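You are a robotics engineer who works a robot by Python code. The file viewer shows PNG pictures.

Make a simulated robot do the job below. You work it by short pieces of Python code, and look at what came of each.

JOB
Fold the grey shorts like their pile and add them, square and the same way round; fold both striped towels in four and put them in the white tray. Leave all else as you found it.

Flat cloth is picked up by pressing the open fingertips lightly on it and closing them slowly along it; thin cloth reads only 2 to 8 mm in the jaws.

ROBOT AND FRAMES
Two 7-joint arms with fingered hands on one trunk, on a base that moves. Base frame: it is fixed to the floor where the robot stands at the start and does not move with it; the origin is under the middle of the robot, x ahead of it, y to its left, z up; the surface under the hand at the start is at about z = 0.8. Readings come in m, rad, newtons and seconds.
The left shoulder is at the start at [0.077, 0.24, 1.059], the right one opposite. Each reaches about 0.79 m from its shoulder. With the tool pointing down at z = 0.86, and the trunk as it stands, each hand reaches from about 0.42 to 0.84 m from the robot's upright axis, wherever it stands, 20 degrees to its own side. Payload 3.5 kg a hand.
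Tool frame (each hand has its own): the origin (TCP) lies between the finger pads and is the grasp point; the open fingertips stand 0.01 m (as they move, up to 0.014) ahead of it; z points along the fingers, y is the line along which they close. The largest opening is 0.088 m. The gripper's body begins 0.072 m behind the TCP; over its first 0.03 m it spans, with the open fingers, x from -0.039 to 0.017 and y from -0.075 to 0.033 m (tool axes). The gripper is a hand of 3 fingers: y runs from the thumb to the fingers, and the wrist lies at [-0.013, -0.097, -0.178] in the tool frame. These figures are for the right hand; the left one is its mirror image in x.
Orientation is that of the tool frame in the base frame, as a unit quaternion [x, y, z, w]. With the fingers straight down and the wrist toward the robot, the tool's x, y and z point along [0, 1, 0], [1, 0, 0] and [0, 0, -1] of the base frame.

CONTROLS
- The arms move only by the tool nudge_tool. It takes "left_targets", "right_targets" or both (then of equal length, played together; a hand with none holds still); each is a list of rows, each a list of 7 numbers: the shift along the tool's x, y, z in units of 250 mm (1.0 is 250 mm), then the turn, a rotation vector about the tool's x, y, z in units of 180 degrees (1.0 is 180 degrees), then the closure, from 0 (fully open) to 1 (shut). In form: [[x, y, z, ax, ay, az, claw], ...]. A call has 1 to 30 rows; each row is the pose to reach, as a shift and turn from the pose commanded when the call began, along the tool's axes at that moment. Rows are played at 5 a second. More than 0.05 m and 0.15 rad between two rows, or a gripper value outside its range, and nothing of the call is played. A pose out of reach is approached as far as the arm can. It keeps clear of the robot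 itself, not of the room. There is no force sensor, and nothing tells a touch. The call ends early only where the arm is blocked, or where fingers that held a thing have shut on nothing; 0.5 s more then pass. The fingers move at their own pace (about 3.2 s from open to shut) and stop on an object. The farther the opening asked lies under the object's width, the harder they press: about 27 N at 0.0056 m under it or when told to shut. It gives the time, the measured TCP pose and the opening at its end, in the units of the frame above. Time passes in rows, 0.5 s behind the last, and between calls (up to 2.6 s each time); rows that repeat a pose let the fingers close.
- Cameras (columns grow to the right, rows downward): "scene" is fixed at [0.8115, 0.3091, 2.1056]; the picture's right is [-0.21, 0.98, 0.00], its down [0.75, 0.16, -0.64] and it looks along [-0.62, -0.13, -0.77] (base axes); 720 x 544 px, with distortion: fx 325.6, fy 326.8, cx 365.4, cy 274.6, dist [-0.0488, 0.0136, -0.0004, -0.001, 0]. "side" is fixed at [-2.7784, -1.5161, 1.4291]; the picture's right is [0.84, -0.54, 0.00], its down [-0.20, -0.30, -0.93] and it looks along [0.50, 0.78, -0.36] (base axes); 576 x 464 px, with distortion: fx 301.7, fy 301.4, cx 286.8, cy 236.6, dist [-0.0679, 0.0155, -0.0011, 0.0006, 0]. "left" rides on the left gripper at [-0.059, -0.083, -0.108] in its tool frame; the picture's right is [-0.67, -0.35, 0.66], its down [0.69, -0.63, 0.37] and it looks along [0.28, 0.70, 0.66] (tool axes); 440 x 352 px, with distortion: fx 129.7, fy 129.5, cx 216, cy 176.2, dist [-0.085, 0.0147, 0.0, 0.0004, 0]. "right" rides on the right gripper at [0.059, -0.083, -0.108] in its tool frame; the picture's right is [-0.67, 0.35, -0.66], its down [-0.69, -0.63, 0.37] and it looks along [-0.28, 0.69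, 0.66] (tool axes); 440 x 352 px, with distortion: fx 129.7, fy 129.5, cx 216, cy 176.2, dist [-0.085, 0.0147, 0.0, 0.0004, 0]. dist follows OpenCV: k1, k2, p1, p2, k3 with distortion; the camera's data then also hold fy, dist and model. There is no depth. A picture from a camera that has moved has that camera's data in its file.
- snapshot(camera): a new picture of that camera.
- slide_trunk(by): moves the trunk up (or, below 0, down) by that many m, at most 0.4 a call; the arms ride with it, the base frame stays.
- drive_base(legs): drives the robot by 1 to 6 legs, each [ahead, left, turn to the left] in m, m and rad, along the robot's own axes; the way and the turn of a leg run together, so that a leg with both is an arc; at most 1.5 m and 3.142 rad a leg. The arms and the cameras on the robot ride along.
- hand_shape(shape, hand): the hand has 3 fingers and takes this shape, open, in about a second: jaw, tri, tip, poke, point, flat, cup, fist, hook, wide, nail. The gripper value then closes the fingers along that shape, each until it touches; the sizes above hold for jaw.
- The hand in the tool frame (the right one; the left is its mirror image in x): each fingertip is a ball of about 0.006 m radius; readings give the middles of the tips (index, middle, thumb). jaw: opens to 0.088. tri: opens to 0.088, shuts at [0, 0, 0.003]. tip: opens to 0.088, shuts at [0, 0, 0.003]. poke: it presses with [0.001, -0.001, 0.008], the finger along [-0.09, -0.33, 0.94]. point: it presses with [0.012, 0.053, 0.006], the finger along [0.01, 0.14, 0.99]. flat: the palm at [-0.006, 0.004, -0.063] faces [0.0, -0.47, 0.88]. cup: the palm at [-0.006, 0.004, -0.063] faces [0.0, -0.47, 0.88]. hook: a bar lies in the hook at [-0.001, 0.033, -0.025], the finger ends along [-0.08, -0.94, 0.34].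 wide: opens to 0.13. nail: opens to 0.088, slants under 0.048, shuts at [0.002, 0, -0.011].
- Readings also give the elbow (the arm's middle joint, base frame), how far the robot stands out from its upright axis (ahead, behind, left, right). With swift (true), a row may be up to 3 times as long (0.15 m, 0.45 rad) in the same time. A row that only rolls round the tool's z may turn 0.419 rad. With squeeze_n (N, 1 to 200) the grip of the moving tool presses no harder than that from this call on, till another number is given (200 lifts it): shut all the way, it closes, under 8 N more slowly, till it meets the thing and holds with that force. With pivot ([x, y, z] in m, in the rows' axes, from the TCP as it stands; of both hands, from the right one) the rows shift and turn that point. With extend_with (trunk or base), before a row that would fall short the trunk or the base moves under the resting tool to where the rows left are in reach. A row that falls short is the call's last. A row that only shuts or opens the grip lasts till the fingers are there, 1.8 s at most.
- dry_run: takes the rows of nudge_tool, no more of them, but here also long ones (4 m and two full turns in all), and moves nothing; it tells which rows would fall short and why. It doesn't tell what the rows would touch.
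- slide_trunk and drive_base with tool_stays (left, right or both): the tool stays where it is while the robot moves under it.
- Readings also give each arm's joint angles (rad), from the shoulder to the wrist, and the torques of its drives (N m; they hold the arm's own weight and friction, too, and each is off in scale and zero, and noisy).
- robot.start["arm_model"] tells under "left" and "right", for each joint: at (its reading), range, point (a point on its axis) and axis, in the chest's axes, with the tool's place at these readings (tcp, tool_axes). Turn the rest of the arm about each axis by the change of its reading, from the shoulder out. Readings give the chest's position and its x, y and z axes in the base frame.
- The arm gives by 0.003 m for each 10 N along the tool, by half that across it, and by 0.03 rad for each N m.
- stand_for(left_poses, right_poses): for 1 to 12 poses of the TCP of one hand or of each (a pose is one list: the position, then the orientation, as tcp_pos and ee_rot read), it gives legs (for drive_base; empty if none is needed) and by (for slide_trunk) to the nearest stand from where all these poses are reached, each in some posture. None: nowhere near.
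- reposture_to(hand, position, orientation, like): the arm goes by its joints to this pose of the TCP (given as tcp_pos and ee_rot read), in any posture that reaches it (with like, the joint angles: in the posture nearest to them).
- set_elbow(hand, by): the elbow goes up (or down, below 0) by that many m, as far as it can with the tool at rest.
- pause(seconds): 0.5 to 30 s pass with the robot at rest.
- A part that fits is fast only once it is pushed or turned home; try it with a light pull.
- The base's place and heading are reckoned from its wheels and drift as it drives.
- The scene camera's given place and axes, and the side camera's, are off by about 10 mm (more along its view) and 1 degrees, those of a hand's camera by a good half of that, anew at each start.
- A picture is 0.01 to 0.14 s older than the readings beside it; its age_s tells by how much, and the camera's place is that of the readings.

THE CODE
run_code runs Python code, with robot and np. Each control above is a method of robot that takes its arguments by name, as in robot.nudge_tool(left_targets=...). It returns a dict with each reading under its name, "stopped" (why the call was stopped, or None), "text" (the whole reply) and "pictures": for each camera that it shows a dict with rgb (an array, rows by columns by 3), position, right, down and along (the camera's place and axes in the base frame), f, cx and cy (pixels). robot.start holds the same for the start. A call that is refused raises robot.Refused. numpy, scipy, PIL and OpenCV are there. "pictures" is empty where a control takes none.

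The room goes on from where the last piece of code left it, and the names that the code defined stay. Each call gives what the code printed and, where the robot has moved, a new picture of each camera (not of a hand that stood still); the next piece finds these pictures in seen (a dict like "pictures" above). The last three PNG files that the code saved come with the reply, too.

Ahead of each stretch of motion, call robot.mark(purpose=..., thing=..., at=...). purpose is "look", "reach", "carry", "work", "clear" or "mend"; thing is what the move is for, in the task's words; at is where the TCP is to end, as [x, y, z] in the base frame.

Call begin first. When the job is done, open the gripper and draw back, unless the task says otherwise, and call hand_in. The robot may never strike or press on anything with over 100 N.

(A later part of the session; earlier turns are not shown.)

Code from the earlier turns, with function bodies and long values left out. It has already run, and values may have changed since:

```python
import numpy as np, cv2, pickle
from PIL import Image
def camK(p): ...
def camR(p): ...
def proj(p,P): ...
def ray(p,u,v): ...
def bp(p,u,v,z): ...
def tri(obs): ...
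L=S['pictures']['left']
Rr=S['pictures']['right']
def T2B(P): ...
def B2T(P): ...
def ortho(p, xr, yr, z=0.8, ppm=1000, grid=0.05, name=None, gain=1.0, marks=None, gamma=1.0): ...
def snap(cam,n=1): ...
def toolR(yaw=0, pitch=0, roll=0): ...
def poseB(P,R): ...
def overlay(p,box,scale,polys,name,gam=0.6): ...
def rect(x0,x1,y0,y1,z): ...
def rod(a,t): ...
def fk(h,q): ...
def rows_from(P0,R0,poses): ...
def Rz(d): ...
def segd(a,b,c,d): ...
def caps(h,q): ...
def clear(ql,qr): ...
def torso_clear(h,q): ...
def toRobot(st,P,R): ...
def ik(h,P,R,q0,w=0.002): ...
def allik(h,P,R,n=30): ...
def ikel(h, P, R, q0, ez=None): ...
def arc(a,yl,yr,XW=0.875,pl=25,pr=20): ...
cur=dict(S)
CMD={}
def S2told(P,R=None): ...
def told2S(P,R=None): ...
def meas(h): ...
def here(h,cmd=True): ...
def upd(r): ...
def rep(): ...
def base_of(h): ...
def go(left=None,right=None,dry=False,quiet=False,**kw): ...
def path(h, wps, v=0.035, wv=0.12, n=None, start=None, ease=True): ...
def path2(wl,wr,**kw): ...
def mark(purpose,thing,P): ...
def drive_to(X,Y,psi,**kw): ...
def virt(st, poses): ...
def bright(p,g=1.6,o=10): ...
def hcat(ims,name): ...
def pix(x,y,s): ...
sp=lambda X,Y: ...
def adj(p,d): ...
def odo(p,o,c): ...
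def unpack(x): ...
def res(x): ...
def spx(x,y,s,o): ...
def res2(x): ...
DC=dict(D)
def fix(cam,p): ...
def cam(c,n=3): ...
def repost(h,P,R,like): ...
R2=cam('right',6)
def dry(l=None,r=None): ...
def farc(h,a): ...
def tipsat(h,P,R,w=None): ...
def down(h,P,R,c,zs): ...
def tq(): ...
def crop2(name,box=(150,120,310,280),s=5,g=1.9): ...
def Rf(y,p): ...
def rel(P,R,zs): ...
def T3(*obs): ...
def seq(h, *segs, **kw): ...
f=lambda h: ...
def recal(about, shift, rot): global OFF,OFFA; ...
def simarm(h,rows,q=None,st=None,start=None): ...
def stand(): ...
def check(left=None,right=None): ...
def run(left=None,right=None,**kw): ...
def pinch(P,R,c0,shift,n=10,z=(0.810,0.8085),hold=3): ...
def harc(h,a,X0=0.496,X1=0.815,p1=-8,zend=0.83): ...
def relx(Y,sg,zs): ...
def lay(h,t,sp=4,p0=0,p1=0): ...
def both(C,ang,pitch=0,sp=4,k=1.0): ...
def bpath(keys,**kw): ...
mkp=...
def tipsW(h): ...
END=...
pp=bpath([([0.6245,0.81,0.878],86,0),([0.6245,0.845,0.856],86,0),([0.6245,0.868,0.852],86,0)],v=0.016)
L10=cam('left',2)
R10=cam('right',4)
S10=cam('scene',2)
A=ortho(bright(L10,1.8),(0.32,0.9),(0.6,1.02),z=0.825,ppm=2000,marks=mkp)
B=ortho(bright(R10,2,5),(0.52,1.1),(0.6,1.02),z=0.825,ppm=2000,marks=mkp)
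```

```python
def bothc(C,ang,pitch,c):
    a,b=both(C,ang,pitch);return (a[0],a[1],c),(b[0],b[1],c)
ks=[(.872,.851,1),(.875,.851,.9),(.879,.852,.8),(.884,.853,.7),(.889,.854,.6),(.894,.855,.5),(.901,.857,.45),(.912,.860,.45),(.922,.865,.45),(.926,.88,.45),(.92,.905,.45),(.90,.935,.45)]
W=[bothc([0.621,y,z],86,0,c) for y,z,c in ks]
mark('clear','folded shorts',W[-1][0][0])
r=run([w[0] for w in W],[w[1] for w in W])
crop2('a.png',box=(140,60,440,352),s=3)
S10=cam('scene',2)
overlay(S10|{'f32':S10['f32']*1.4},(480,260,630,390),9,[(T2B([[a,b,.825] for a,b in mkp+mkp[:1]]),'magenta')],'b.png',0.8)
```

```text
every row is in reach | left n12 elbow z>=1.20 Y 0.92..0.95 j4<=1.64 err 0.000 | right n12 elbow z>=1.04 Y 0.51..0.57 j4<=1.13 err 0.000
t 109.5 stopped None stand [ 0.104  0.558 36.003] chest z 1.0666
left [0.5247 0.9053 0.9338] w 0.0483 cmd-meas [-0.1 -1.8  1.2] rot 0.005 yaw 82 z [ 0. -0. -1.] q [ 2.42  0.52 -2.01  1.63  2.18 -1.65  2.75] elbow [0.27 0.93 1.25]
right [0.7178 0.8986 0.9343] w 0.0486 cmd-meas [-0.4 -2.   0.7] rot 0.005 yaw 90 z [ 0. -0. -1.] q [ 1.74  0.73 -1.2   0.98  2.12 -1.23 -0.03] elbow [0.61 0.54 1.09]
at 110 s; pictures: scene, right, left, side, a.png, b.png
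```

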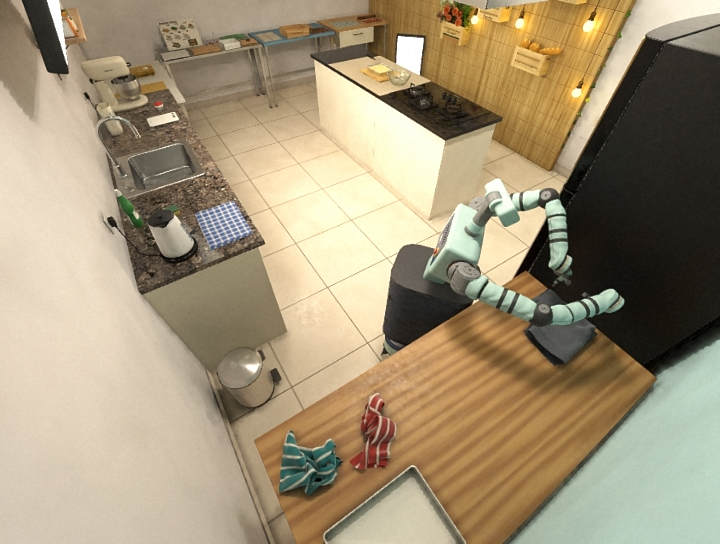

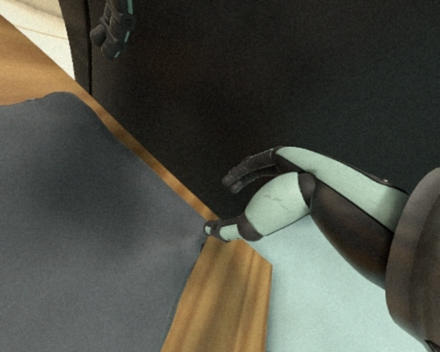

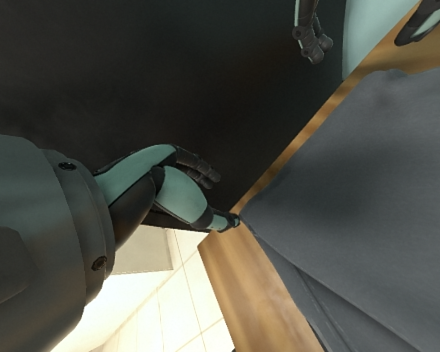

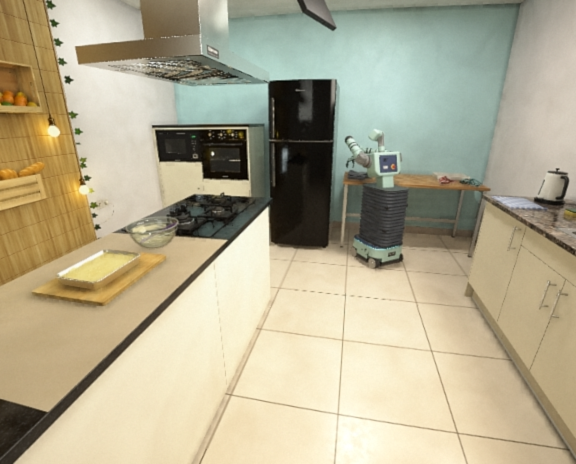

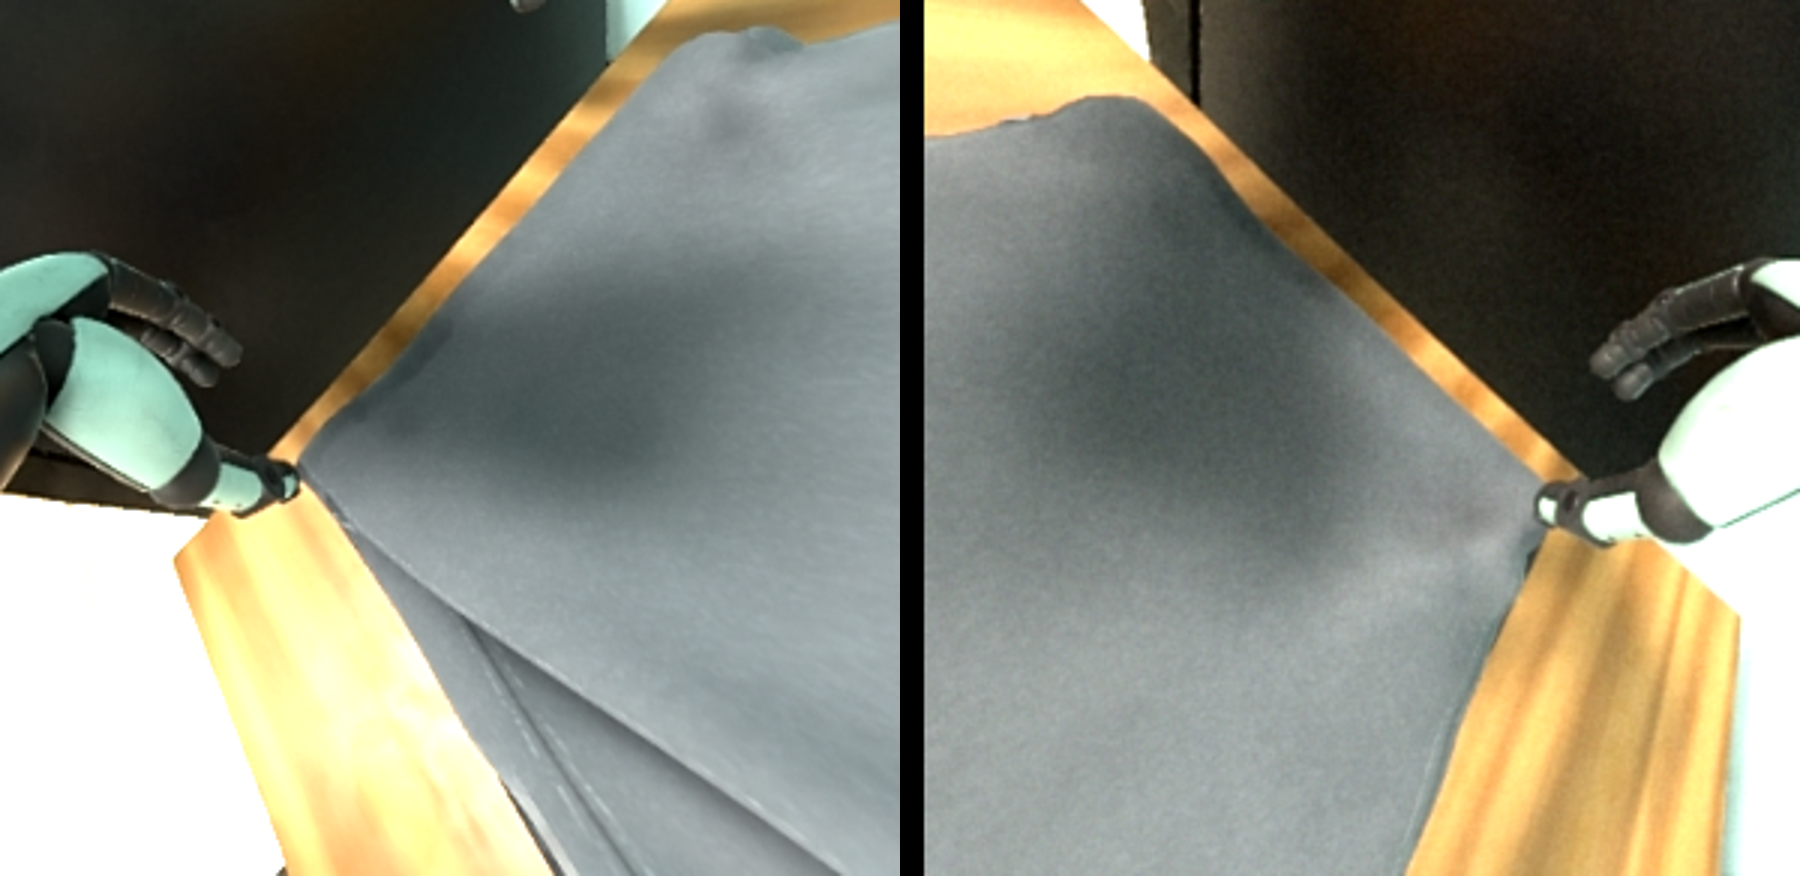

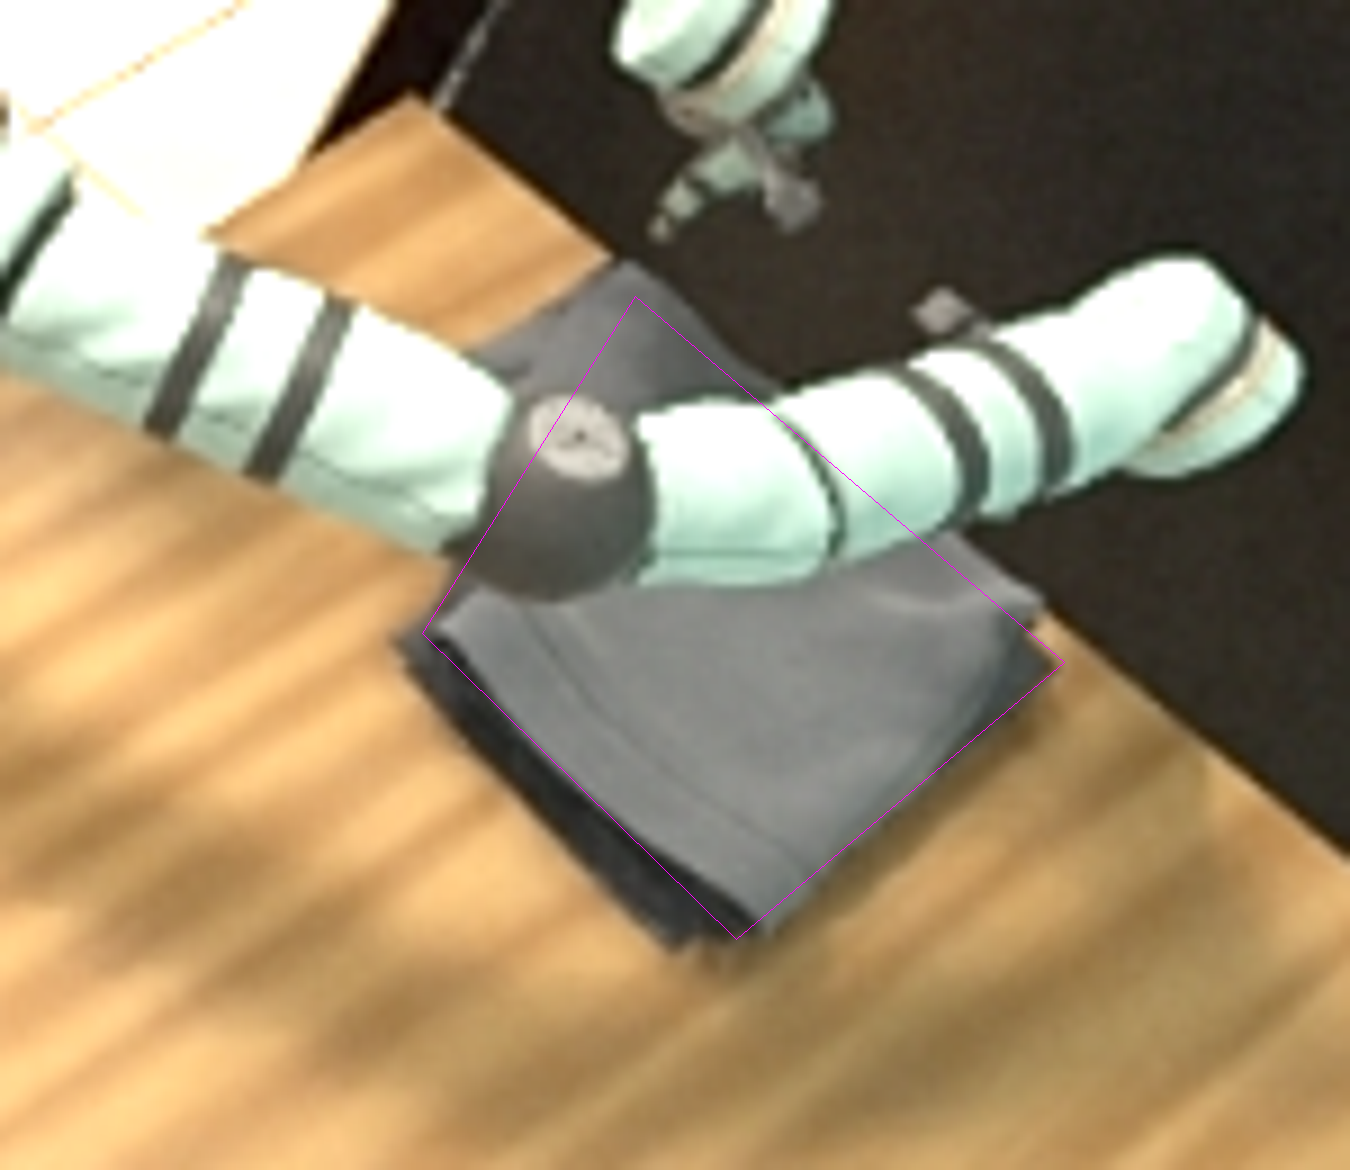

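```python
SN=cam('scene',10)
Image.fromarray(bright(SN,1.5,0)['rgb'][385:505,270:405]).resize((1485,1320),Image.BICUBIC).save('a.png')
Image.fromarray(bright(L,1.3,0)['rgb'][35:200,240:380]).resize((1120,1320),Image.BICUBIC).save('b.png')
Image.fromarray(bright(Rr,1.7,0)['rgb'][100:235,0:230]).resize((1840,1080),Image.BICUBIC).save('c.png')
```

```text
at 110 s; pictures: a.png, b.png, c.png
```

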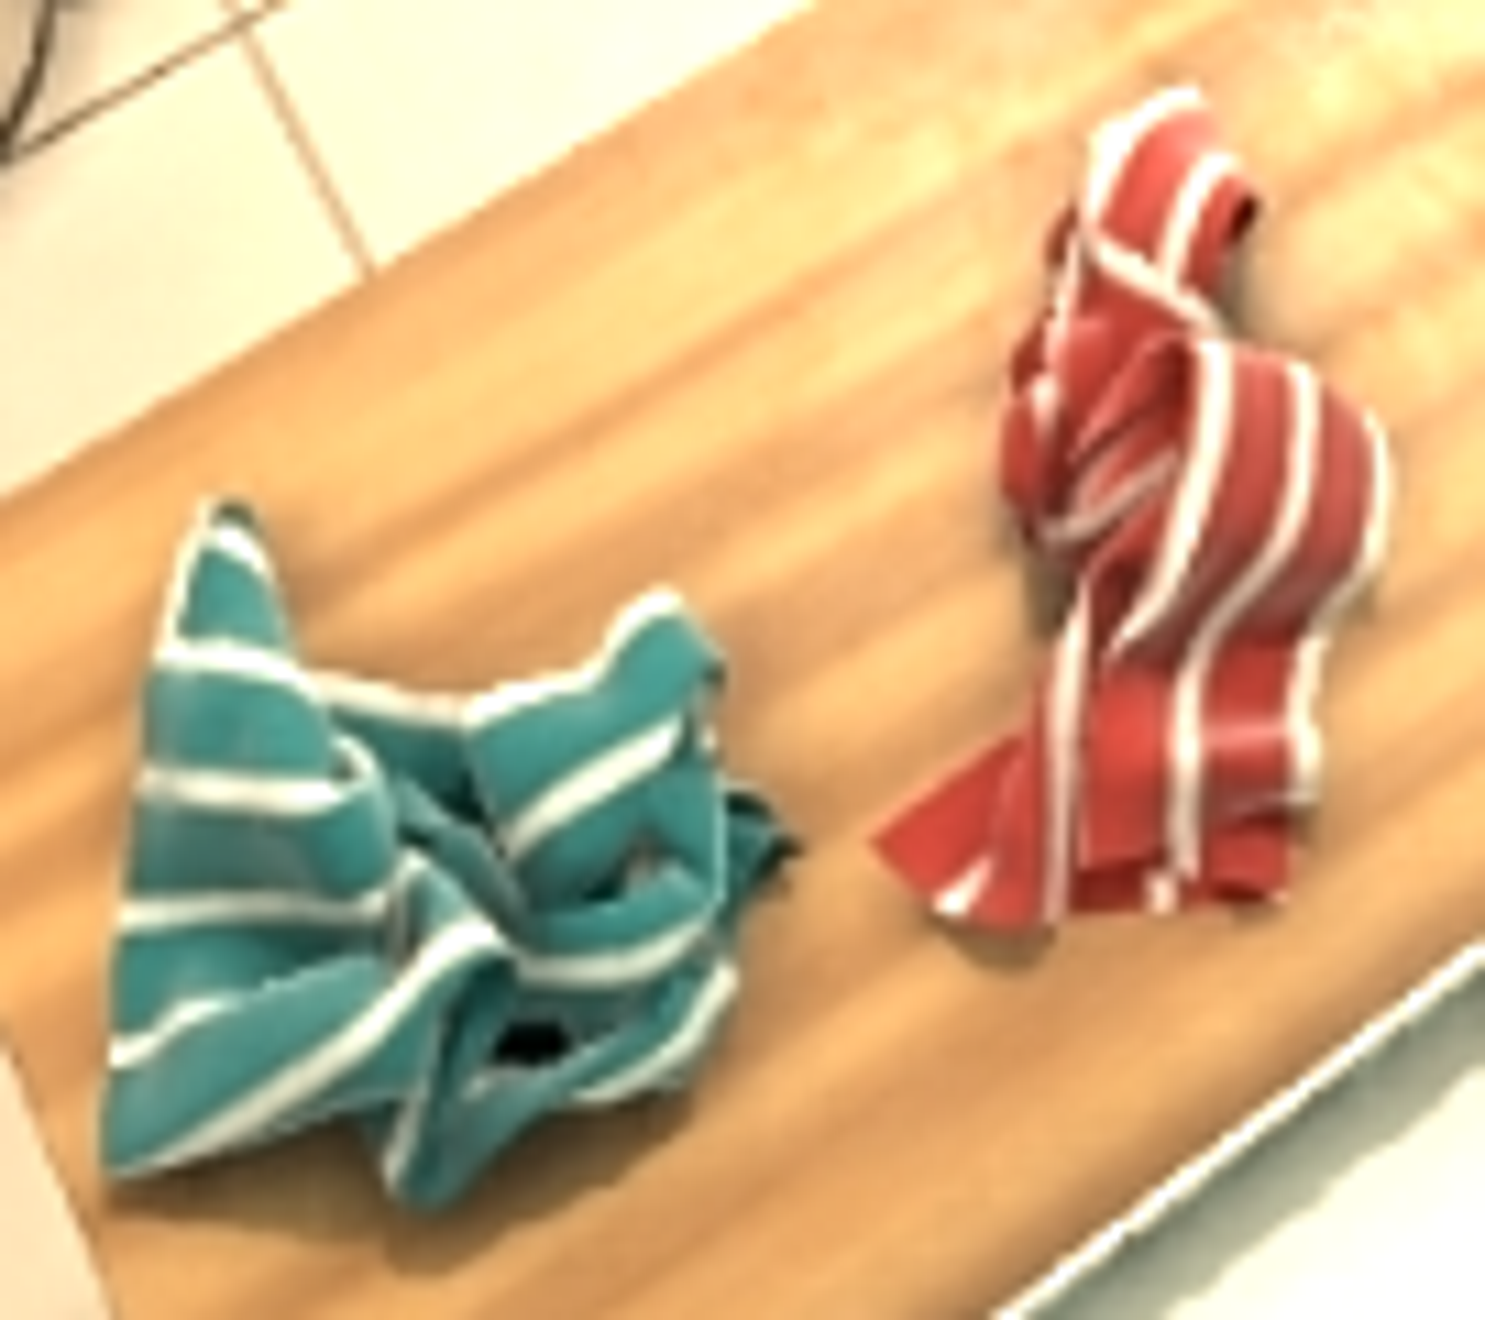

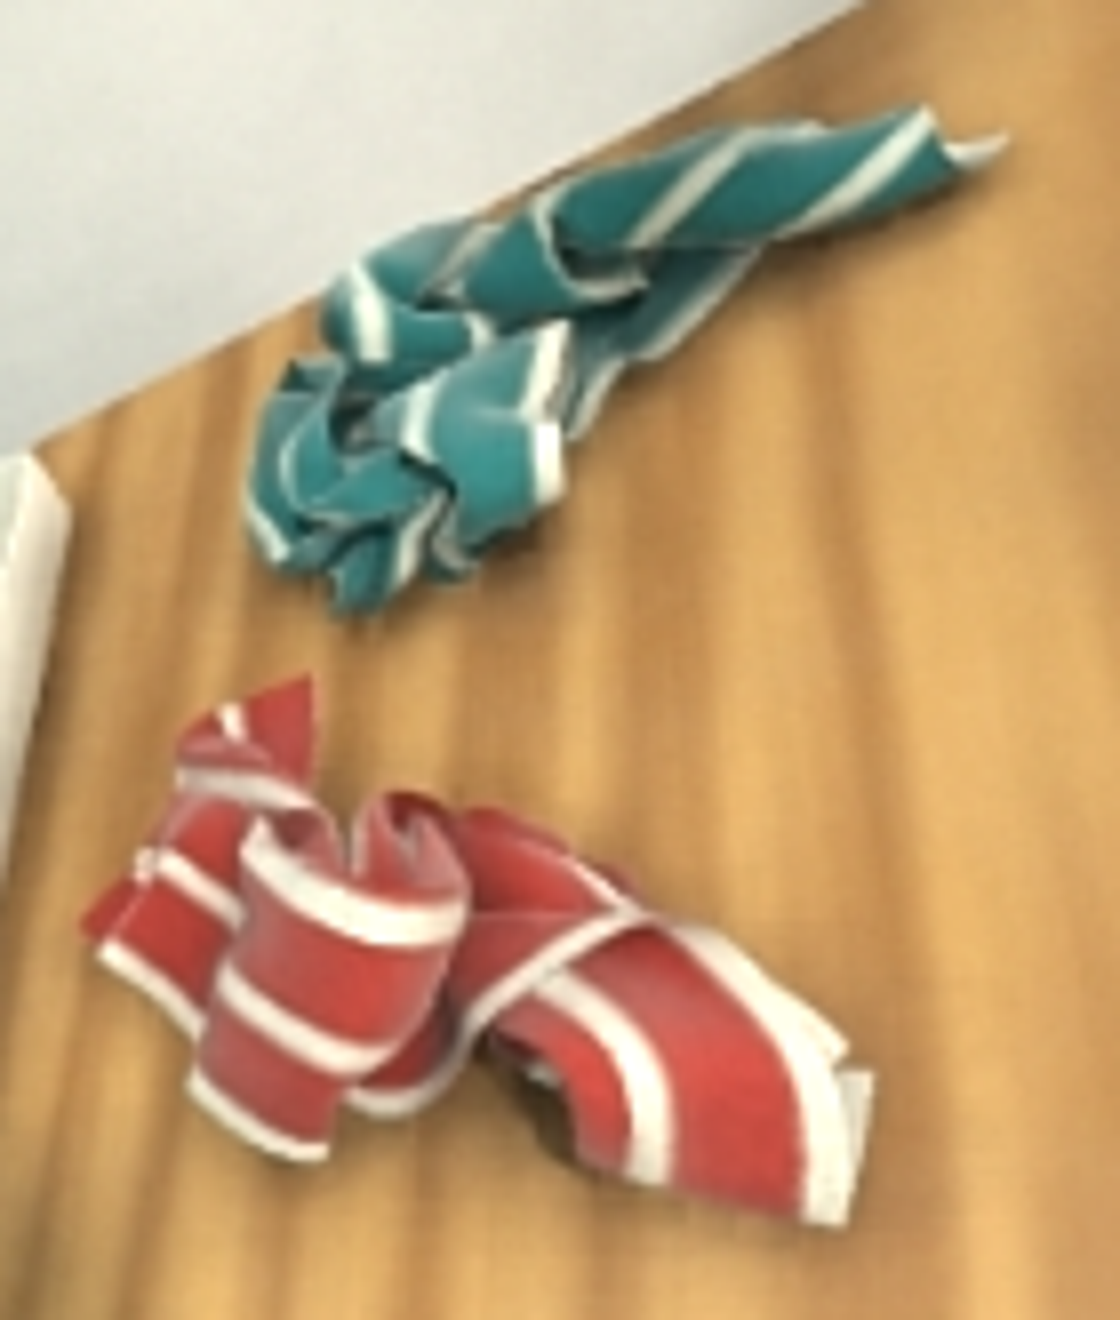

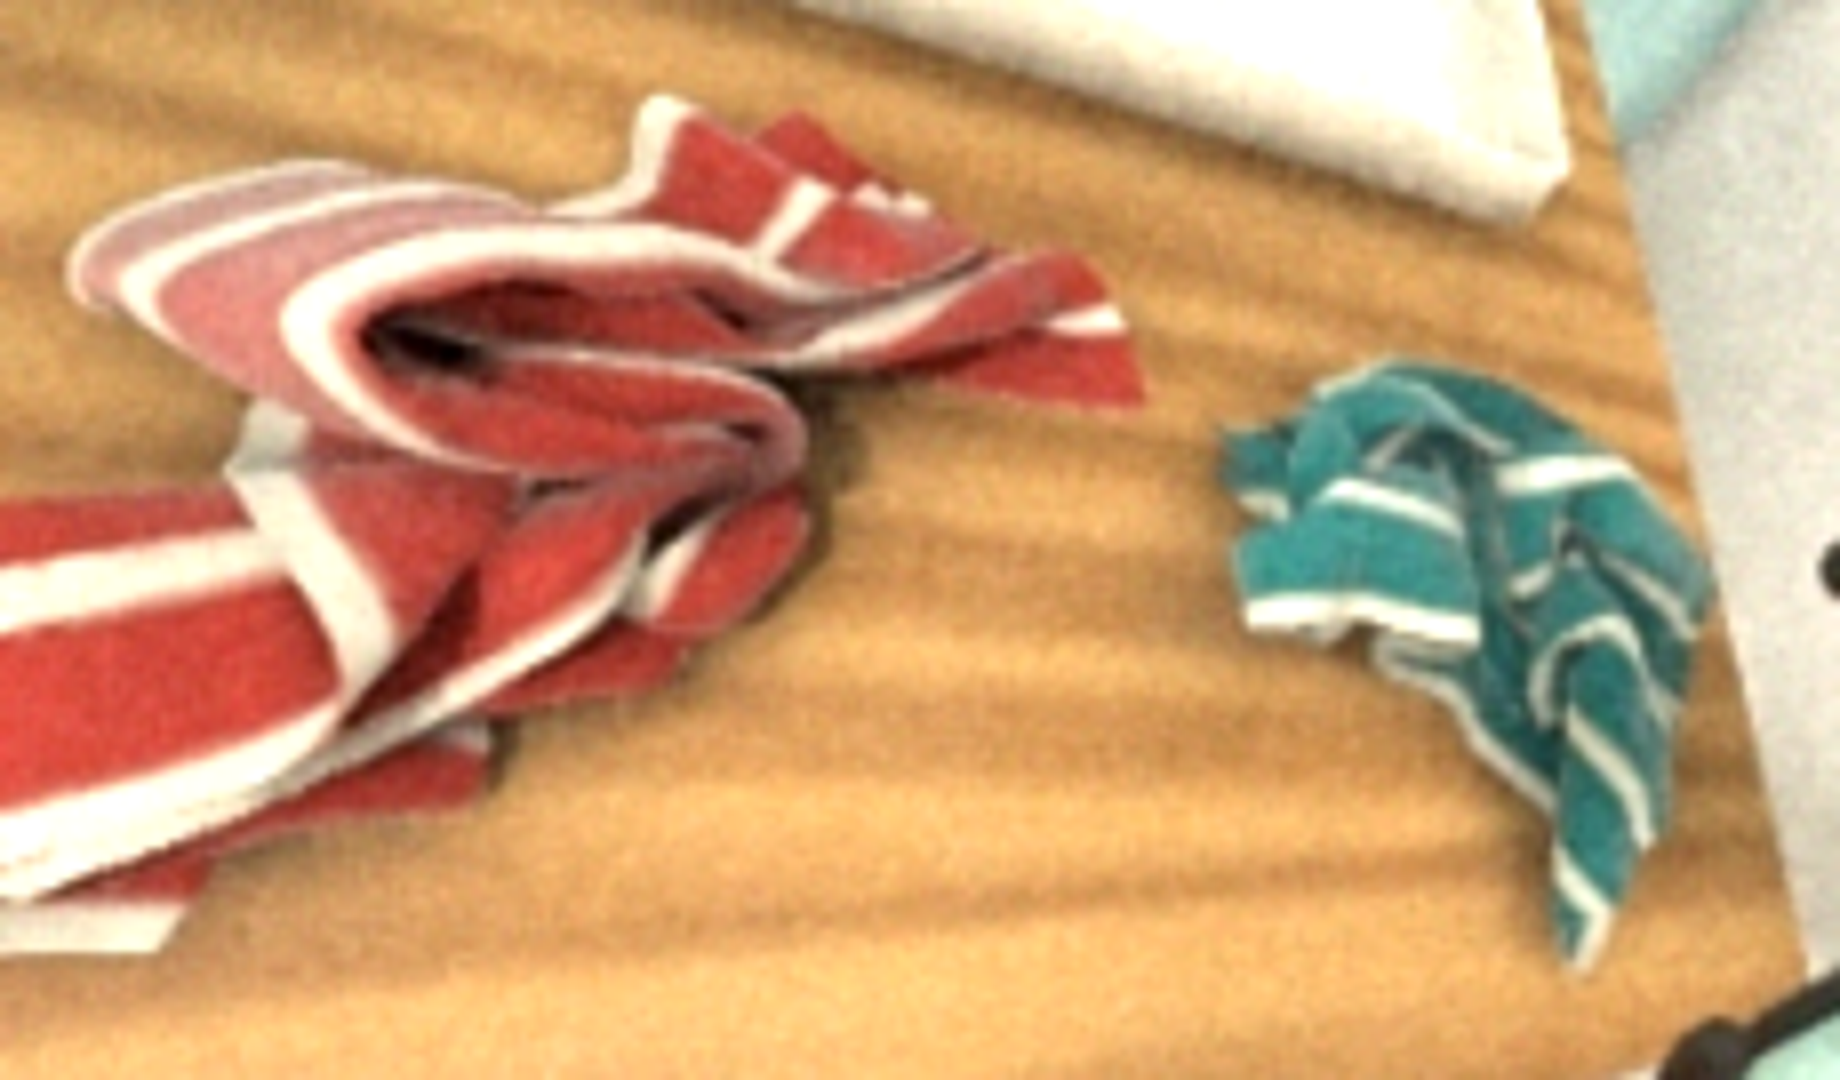

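```python
L0=adj(L,DC['left']);R0c=adj(Rr,DC['right'])
a=lambda x,y:(SN,spx(x,y,11,[270,385]));b=lambda x,y:(L0,spx(x,y,8,[240,35]));c=lambda x,y:(R0c,spx(x,y,8,[0,100]))
print('A',T3(a(1312,800),b(95,958),c(645,92)))
print('B',T3(a(868,845),b(313,673),c(1145,405)))
print('pleat',T3(a(1285,903),b(78,925),c(800,112)))
print('B crest',T3(a(1005,930),b(178,745),c(1070,250)))
print('near corner',T3(b(845,1227),(R2,(118,316))))
print('teal C1',T3(b(1008,135),c(1585,972)))
print('teal C2',T3(a(668,590),b(555,500),c(1245,628)))
print('teal bend',T3(a(462,715),b(568,322),c(1480,640)))
print('teal far tip',T3(a(105,1172),c(1712,570)))
print('wall',[np.round(B2T(bp(SN,*uv,0.0)),3) for uv in((233,421),(280,540))])
print('tray rim',T3((SN,(413,465)),(R0c,pix(168,200,3))),T3((SN,(323,536)),(R0c,pix(588,364,3))))
ortho(R0c,(0.65,1.1),(-0.56,-0.04),z=0.845,ppm=1800,name='a.png',gain=1.3);ortho(SN,(0.65,1.1),(-0.56,-0.04),z=0.845,ppm=1800,name='b.png');
Image.fromarray(SN['rgb'][330:544,160:320]).resize((800,1070),Image.BICUBIC).save('c.png')
```

```text
A (array([ 0.6555, -0.1536,  0.8223]), [array([ 0.9, -1.1]), array([0.1, 0.5]), array([3.5, 0.5])])
B (array([ 0.5878, -0.2828,  0.8057]), [array([0.2, 0. ]), array([ 0. , -0.1]), array([0.1, 0.1])])
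pleat (array([ 0.6745, -0.181 ,  0.8085]), [array([-0.1,  0. ]), array([0.1, 0.1]), array([-0.1, -0.3])])
B crest (array([ 0.6358, -0.2577,  0.8163]), [array([1. , 0.3]), array([ 0.3, -0.8]), array([0.1, 0.6])])
near corner (array([ 0.439 , -0.0817,  0.7934]), [array([ 1.9, -9.6]), array([  7.1, -21.3])])
teal C1 (array([ 0.3778, -0.4229,  0.8036]), [array([ 0.5, -0.1]), array([ 0.1, -0.3])])
teal C2 (array([ 0.4963, -0.3002,  0.8351]), [array([0.7, 0.9]), array([ 1.4, -1.2]), array([-0.3,  0.2])])
teal bend (array([ 0.4917, -0.3754,  0.8427]), [array([-0. ,  0.3]), array([ 0.1, -0.6]), array([-0.5,  0.2])])
teal far tip (array([ 0.5409, -0.5254,  0.8143]), [array([0.5, 0.2]), array([0.4, 0.3])])
wall [array([-0.11 , -0.723,  0.   ]), array([ 0.582, -0.72 ,  0.   ])]
tray rim (array([ 0.7246, -0.1077,  0.8534]), [array([ 0., -0.]), array([0.1, 0. ])]) (array([ 0.7275, -0.4581,  0.8456]), [array([-0., -0.]), array([-0., -0.])])
at 110 s; pictures: a.png, b.png, c.png
```

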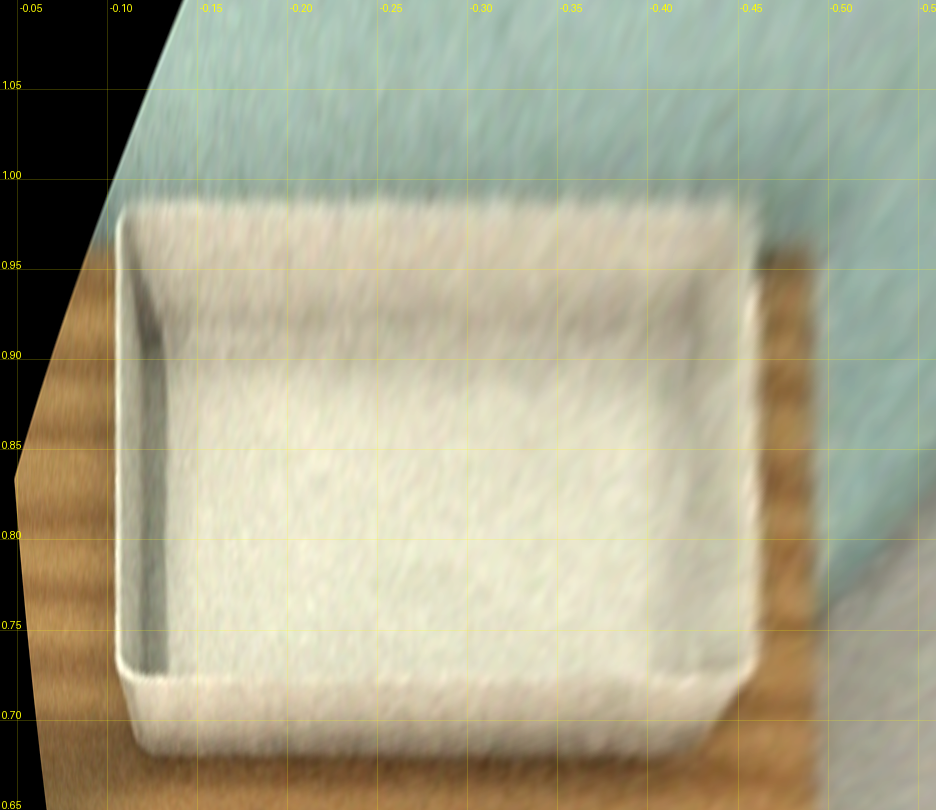

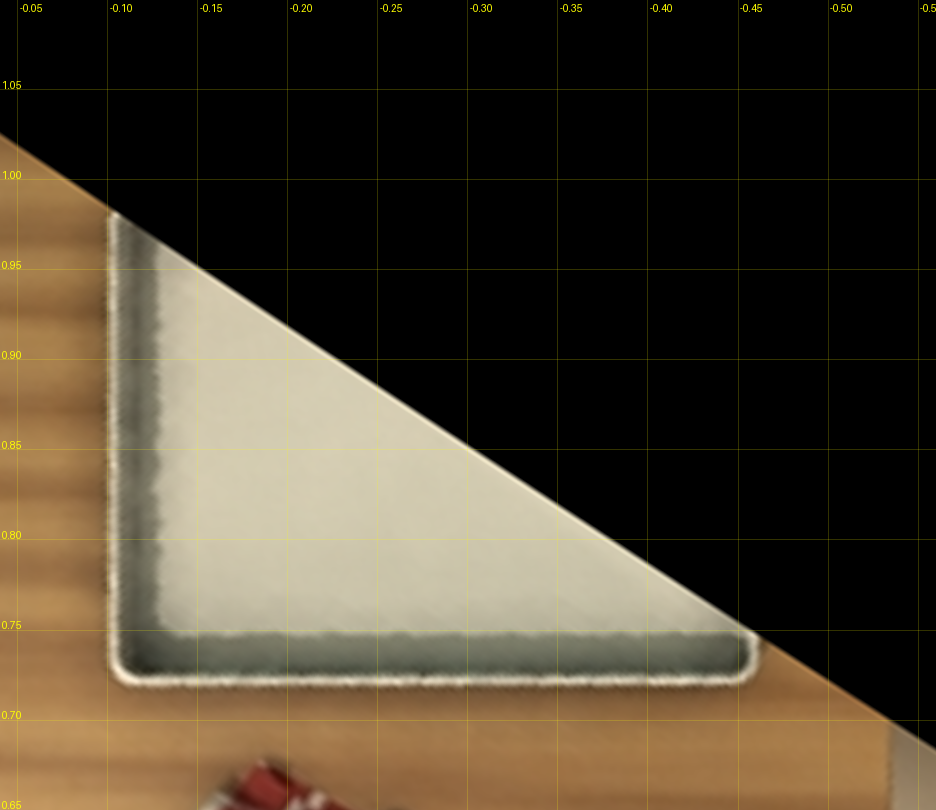

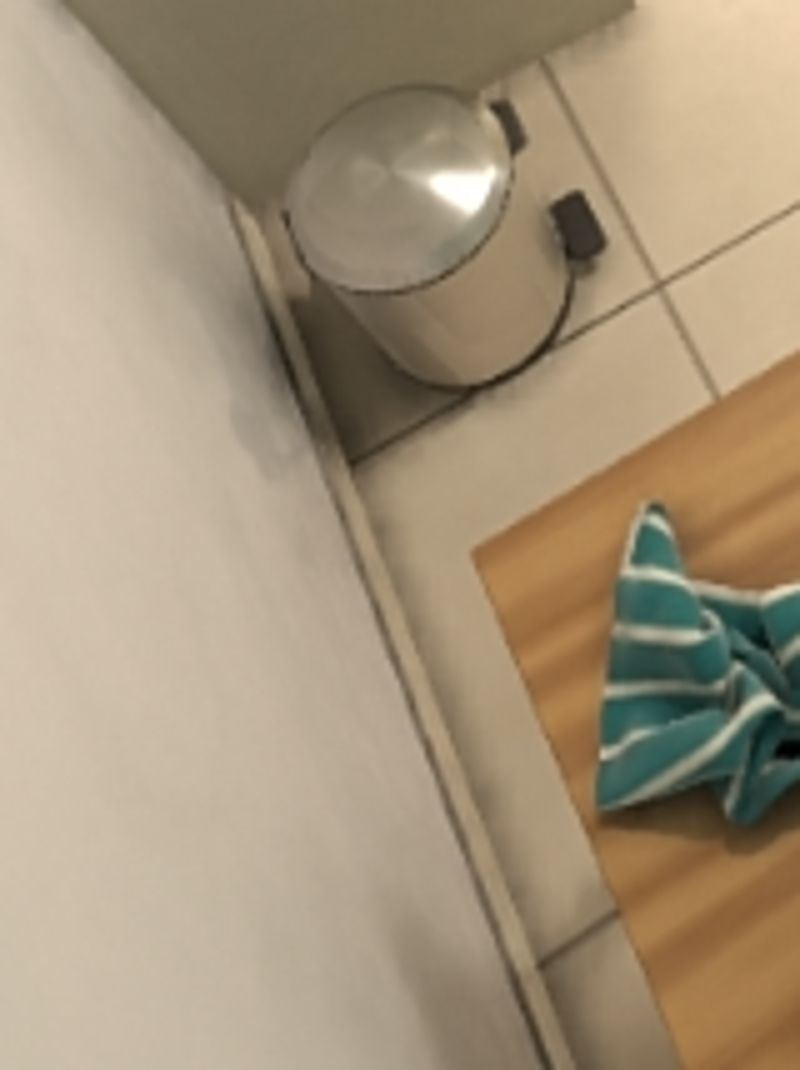

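```python
mark('reach','red striped towel',[0.65,-0.16,0.82])
drive_to(0.055,-0.04,-12);CMD.clear()
LA=cam('left',6);RA=cam('right',10);SA=cam('scene',6)
Image.fromarray(bright(LA,1.4,0)['rgb']).resize((1540,1232),Image.BICUBIC).save('a.png')
Image.fromarray(bright(RA,1.7,0)['rgb']).resize((1540,1232),Image.BICUBIC).save('b.png')
ortho(bright(SA,1.4,0),(0.3,1.08),(-0.6,1.0),z=0.83,ppm=1100,name='c.png',marks=mkp);
```

```text
t 113.4 stopped None stand [  0.054  -0.052 -11.705] chest z 1.0668
left [ 0.5938 -0.129   0.9348] w 0.0483 cmd-meas [-0.2  0.2  0.2] rot 0.001 yaw 34 z [ 0.  0. -1.] q [ 2.42  0.52 -2.01  1.63  2.18 -1.65  2.74] elbow [0.44 0.08 1.25]
right [ 0.7188 -0.2762  0.9346] w 0.0486 cmd-meas [-0.8 -0.   0.4] rot 0.005 yaw 42 z [ 0. -0. -1.] q [ 1.74  0.73 -1.2   0.98  2.12 -1.23 -0.03] elbow [ 0.38 -0.44  1.09]
at 113 s; pictures: scene, right, left, side, a.png, b.png, c.png
```

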